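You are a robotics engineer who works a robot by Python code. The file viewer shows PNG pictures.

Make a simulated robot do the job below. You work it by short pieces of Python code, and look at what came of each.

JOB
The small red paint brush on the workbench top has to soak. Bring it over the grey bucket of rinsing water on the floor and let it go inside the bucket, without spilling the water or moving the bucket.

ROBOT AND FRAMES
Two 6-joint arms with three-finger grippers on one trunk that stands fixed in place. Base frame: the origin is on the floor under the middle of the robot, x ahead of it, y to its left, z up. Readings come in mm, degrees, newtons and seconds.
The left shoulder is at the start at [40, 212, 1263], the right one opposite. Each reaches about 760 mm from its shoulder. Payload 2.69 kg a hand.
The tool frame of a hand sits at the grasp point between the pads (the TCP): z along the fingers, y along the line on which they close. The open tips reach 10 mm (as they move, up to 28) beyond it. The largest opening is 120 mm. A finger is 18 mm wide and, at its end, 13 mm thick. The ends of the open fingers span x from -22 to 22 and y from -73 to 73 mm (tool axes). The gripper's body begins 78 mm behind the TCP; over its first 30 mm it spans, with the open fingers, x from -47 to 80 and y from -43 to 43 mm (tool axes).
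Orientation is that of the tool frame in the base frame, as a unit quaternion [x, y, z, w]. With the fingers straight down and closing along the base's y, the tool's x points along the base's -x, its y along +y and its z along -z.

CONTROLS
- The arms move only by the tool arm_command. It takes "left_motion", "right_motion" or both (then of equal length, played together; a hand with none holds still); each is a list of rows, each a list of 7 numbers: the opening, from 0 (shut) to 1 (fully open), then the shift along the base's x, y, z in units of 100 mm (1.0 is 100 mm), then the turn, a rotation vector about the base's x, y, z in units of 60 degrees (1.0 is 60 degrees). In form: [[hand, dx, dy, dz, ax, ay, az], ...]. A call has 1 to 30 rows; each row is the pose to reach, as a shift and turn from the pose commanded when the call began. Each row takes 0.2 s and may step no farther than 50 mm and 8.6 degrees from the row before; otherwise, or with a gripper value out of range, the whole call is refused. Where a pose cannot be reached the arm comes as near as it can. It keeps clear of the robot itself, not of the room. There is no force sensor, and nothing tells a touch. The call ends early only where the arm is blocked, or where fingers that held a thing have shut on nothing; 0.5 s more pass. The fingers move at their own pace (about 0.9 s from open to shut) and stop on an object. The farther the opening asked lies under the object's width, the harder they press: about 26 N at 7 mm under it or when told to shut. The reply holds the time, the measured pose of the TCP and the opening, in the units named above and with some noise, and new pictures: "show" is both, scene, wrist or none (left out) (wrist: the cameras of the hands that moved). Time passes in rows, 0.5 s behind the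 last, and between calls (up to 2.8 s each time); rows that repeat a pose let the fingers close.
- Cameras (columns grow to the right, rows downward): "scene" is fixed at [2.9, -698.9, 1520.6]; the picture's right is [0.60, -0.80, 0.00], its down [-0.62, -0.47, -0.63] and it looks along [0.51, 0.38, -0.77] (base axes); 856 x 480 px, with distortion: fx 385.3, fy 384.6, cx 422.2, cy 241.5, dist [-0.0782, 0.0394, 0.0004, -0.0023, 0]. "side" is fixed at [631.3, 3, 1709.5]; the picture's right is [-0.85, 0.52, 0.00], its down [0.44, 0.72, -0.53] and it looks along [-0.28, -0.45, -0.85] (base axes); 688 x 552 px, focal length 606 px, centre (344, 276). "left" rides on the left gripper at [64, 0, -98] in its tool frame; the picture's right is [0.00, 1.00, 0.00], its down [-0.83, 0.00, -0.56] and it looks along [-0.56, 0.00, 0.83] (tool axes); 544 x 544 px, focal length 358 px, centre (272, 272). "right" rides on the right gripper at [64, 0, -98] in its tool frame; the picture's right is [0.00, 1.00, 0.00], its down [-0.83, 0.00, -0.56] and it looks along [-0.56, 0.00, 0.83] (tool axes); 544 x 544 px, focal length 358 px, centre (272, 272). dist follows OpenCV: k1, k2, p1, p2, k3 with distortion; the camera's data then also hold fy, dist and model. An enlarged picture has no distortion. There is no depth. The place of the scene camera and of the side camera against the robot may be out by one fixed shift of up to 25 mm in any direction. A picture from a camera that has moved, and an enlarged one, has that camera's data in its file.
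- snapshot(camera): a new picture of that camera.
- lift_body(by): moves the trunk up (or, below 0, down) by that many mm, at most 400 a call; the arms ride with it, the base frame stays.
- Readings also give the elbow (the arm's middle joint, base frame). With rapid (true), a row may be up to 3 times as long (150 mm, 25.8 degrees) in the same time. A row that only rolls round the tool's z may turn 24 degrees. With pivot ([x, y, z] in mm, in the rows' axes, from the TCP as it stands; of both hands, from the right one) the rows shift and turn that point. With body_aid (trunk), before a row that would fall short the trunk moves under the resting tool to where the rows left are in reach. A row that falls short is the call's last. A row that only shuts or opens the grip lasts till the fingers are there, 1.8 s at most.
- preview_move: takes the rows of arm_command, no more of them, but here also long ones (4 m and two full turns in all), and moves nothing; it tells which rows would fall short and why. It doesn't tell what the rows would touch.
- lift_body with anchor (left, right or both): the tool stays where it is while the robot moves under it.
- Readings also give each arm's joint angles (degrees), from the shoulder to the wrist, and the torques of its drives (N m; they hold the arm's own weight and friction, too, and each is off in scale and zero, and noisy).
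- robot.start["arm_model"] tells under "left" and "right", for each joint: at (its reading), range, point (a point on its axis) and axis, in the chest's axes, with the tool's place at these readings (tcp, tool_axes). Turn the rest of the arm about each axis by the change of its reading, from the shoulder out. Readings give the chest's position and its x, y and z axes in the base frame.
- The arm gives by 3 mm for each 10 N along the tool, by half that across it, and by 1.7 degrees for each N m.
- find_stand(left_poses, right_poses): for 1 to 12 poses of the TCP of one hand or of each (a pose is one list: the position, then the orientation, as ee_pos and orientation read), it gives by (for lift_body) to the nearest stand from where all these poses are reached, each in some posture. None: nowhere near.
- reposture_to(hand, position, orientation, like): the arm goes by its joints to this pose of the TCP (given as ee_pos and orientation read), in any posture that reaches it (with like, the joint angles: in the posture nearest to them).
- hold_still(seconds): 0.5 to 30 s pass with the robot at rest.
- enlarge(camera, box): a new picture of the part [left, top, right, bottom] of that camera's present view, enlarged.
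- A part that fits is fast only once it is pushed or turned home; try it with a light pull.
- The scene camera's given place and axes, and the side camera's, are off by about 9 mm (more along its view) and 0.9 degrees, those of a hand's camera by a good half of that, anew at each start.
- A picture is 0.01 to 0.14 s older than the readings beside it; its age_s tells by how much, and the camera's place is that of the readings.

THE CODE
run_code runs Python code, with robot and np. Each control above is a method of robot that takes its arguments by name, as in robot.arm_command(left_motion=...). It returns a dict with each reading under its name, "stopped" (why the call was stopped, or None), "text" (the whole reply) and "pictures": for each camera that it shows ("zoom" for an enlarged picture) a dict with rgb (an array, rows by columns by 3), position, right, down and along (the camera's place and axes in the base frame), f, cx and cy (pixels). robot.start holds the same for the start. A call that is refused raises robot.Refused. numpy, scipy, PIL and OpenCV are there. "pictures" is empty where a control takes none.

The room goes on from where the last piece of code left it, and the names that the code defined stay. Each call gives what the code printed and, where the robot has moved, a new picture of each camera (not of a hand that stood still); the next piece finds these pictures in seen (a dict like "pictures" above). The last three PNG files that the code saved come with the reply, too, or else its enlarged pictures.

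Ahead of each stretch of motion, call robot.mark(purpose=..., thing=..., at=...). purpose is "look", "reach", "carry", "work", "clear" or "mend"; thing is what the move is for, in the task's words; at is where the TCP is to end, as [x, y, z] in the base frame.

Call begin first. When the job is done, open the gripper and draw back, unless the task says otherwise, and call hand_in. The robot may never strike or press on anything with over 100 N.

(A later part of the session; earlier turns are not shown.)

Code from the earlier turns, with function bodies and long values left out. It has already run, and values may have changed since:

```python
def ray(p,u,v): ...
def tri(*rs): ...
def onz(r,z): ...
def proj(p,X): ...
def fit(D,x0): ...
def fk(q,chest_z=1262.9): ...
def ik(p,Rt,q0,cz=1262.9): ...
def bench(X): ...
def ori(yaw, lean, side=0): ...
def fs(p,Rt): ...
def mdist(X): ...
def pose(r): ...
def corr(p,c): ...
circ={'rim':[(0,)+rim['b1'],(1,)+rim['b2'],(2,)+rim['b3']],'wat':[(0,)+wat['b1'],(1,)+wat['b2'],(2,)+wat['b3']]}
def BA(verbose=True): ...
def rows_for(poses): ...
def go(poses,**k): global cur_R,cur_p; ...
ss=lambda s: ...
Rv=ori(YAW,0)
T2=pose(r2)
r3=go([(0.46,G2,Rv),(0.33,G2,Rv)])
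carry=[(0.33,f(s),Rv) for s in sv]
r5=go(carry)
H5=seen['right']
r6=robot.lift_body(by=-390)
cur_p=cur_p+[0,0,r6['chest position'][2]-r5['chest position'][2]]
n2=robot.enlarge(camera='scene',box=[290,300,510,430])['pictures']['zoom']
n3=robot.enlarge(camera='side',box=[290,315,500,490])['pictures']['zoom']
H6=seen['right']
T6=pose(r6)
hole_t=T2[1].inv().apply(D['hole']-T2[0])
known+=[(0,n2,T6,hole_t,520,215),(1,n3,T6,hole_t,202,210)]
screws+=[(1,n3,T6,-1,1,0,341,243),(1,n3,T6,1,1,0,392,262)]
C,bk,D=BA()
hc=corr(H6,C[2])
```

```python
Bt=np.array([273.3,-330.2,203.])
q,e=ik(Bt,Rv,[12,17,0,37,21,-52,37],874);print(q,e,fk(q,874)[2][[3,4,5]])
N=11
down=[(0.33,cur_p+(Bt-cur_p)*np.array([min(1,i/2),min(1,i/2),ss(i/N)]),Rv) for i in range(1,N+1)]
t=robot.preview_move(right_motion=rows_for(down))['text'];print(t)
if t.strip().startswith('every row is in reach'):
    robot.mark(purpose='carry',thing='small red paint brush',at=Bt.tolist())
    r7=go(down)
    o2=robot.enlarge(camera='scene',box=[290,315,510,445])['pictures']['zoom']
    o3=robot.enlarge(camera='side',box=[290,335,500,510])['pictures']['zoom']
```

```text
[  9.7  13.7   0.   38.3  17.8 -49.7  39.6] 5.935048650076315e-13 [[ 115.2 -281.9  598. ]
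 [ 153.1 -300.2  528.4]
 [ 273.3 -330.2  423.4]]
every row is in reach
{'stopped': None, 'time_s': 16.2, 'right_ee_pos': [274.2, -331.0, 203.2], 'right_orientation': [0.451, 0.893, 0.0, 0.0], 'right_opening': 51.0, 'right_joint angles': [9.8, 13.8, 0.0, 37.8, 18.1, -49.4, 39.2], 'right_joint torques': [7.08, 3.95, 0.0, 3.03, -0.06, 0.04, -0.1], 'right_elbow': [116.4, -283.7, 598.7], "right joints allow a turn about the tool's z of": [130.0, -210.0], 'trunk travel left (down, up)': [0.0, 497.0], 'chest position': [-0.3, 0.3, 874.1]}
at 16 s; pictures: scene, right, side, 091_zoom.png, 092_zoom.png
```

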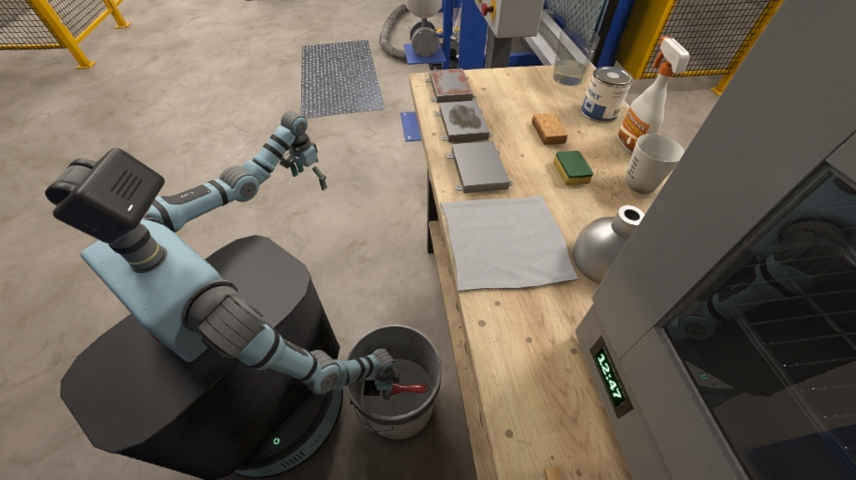

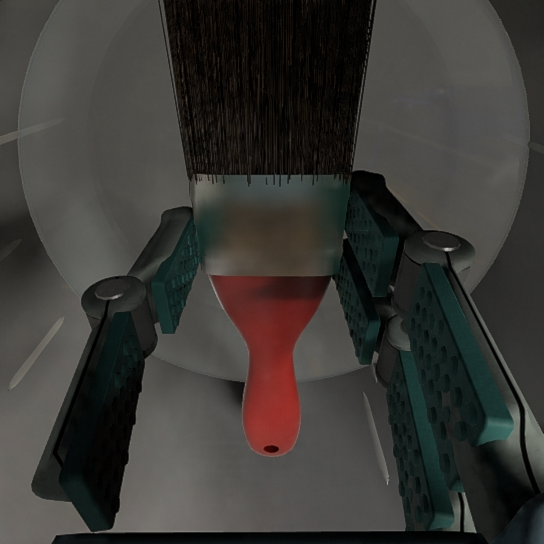

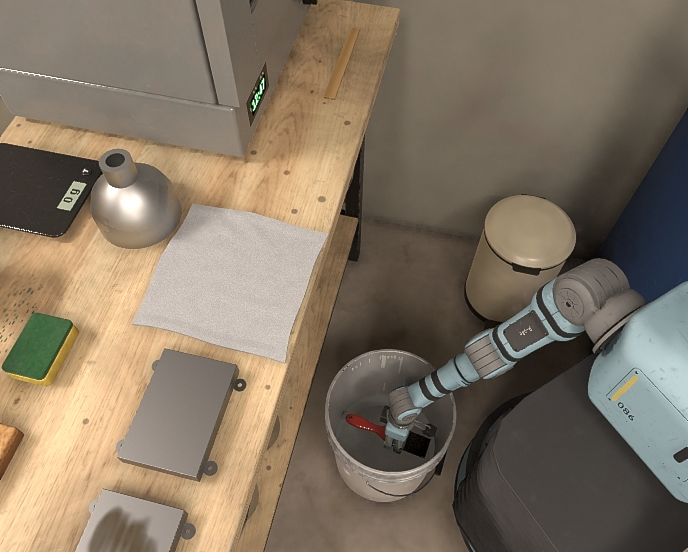

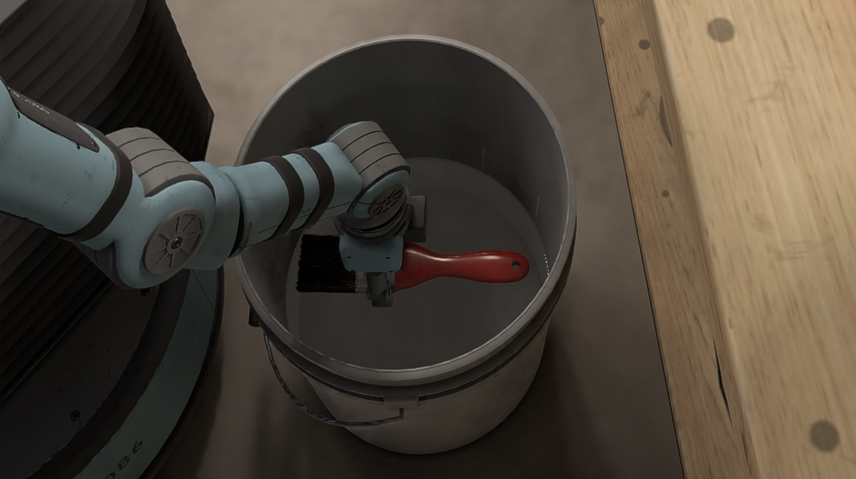

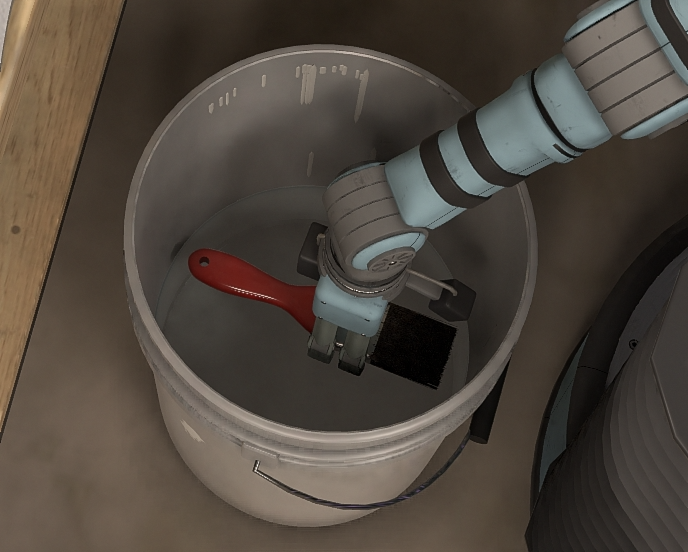

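```python
U=np.array([280.,-340,500.])
robot.mark(purpose='clear',thing='small red paint brush',at=U.tolist())
N=10
up=[(0.75,cur_p.copy(),Rv)]+[(1.0,cur_p+(U-cur_p)*ss(i/N),Rv) for i in range(1,N+1)]
t=robot.preview_move(right_motion=rows_for(up))['text'];print(t)
if t.strip().startswith('every row is in reach'):
    r8=go(up)
    o2=robot.enlarge(camera='scene',box=[290,315,510,445])['pictures']['zoom']
    o3=robot.enlarge(camera='side',box=[290,335,500,510])['pictures']['zoom']
```

```text
every row is in reach
{'stopped': None, 'time_s': 19.2, 'right_ee_pos': [280.4, -342.0, 500.7], 'right_orientation': [0.451, 0.893, -0.001, 0.001], 'right_opening': 120.1, 'right_joint angles': [-2.4, 42.2, 0.0, 121.3, 45.6, -110.4, 75.5], 'right_joint torques': [6.2, 6.51, 0.08, 2.93, 0.05, -0.03, -0.12], 'right_elbow': [58.3, -408.0, 657.6], "right joints allow a turn about the tool's z of": [90.0, -240.0], 'trunk travel left (down, up)': [0.0, 497.0], 'chest position': [-0.2, 0.4, 874.1]}
at 19 s; pictures: scene, right, side, 096_zoom.png, 097_zoom.png
```

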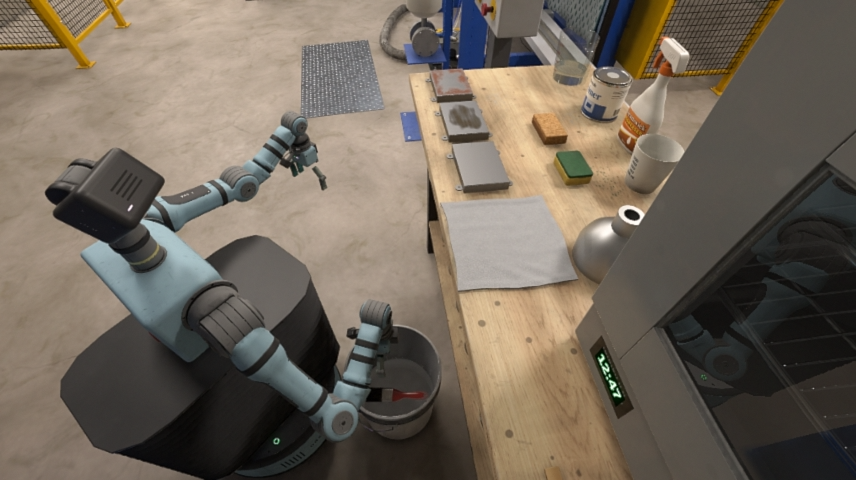

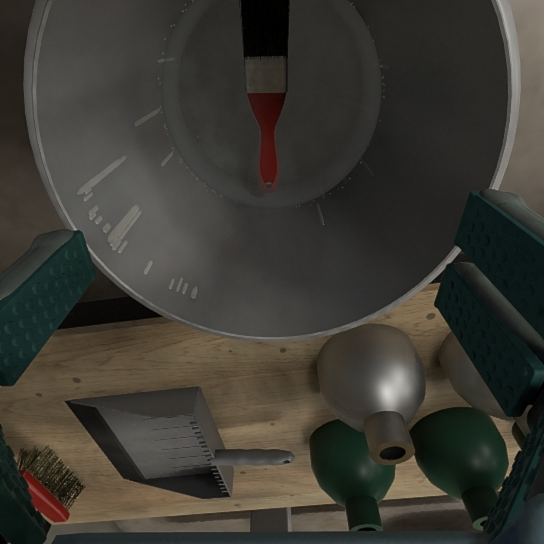

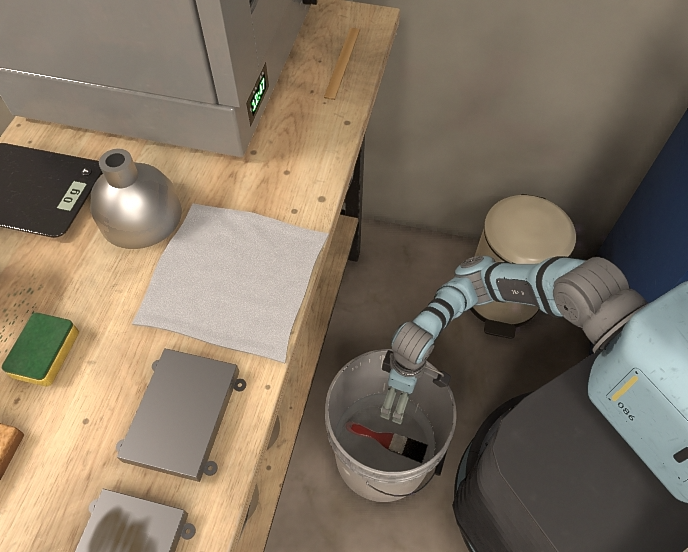

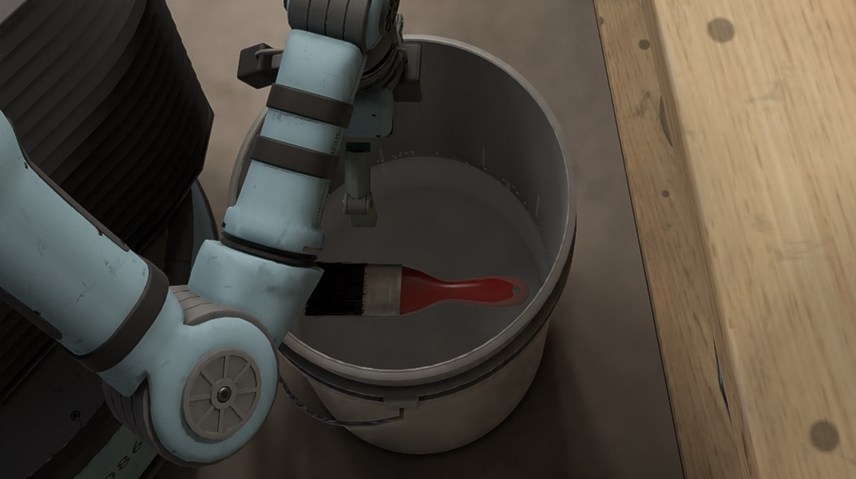

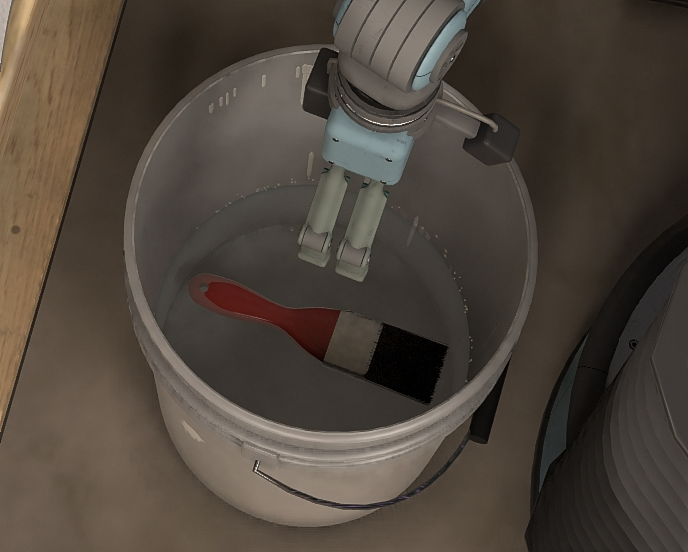

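Request:
hand_in()

```text
Handed in.
```

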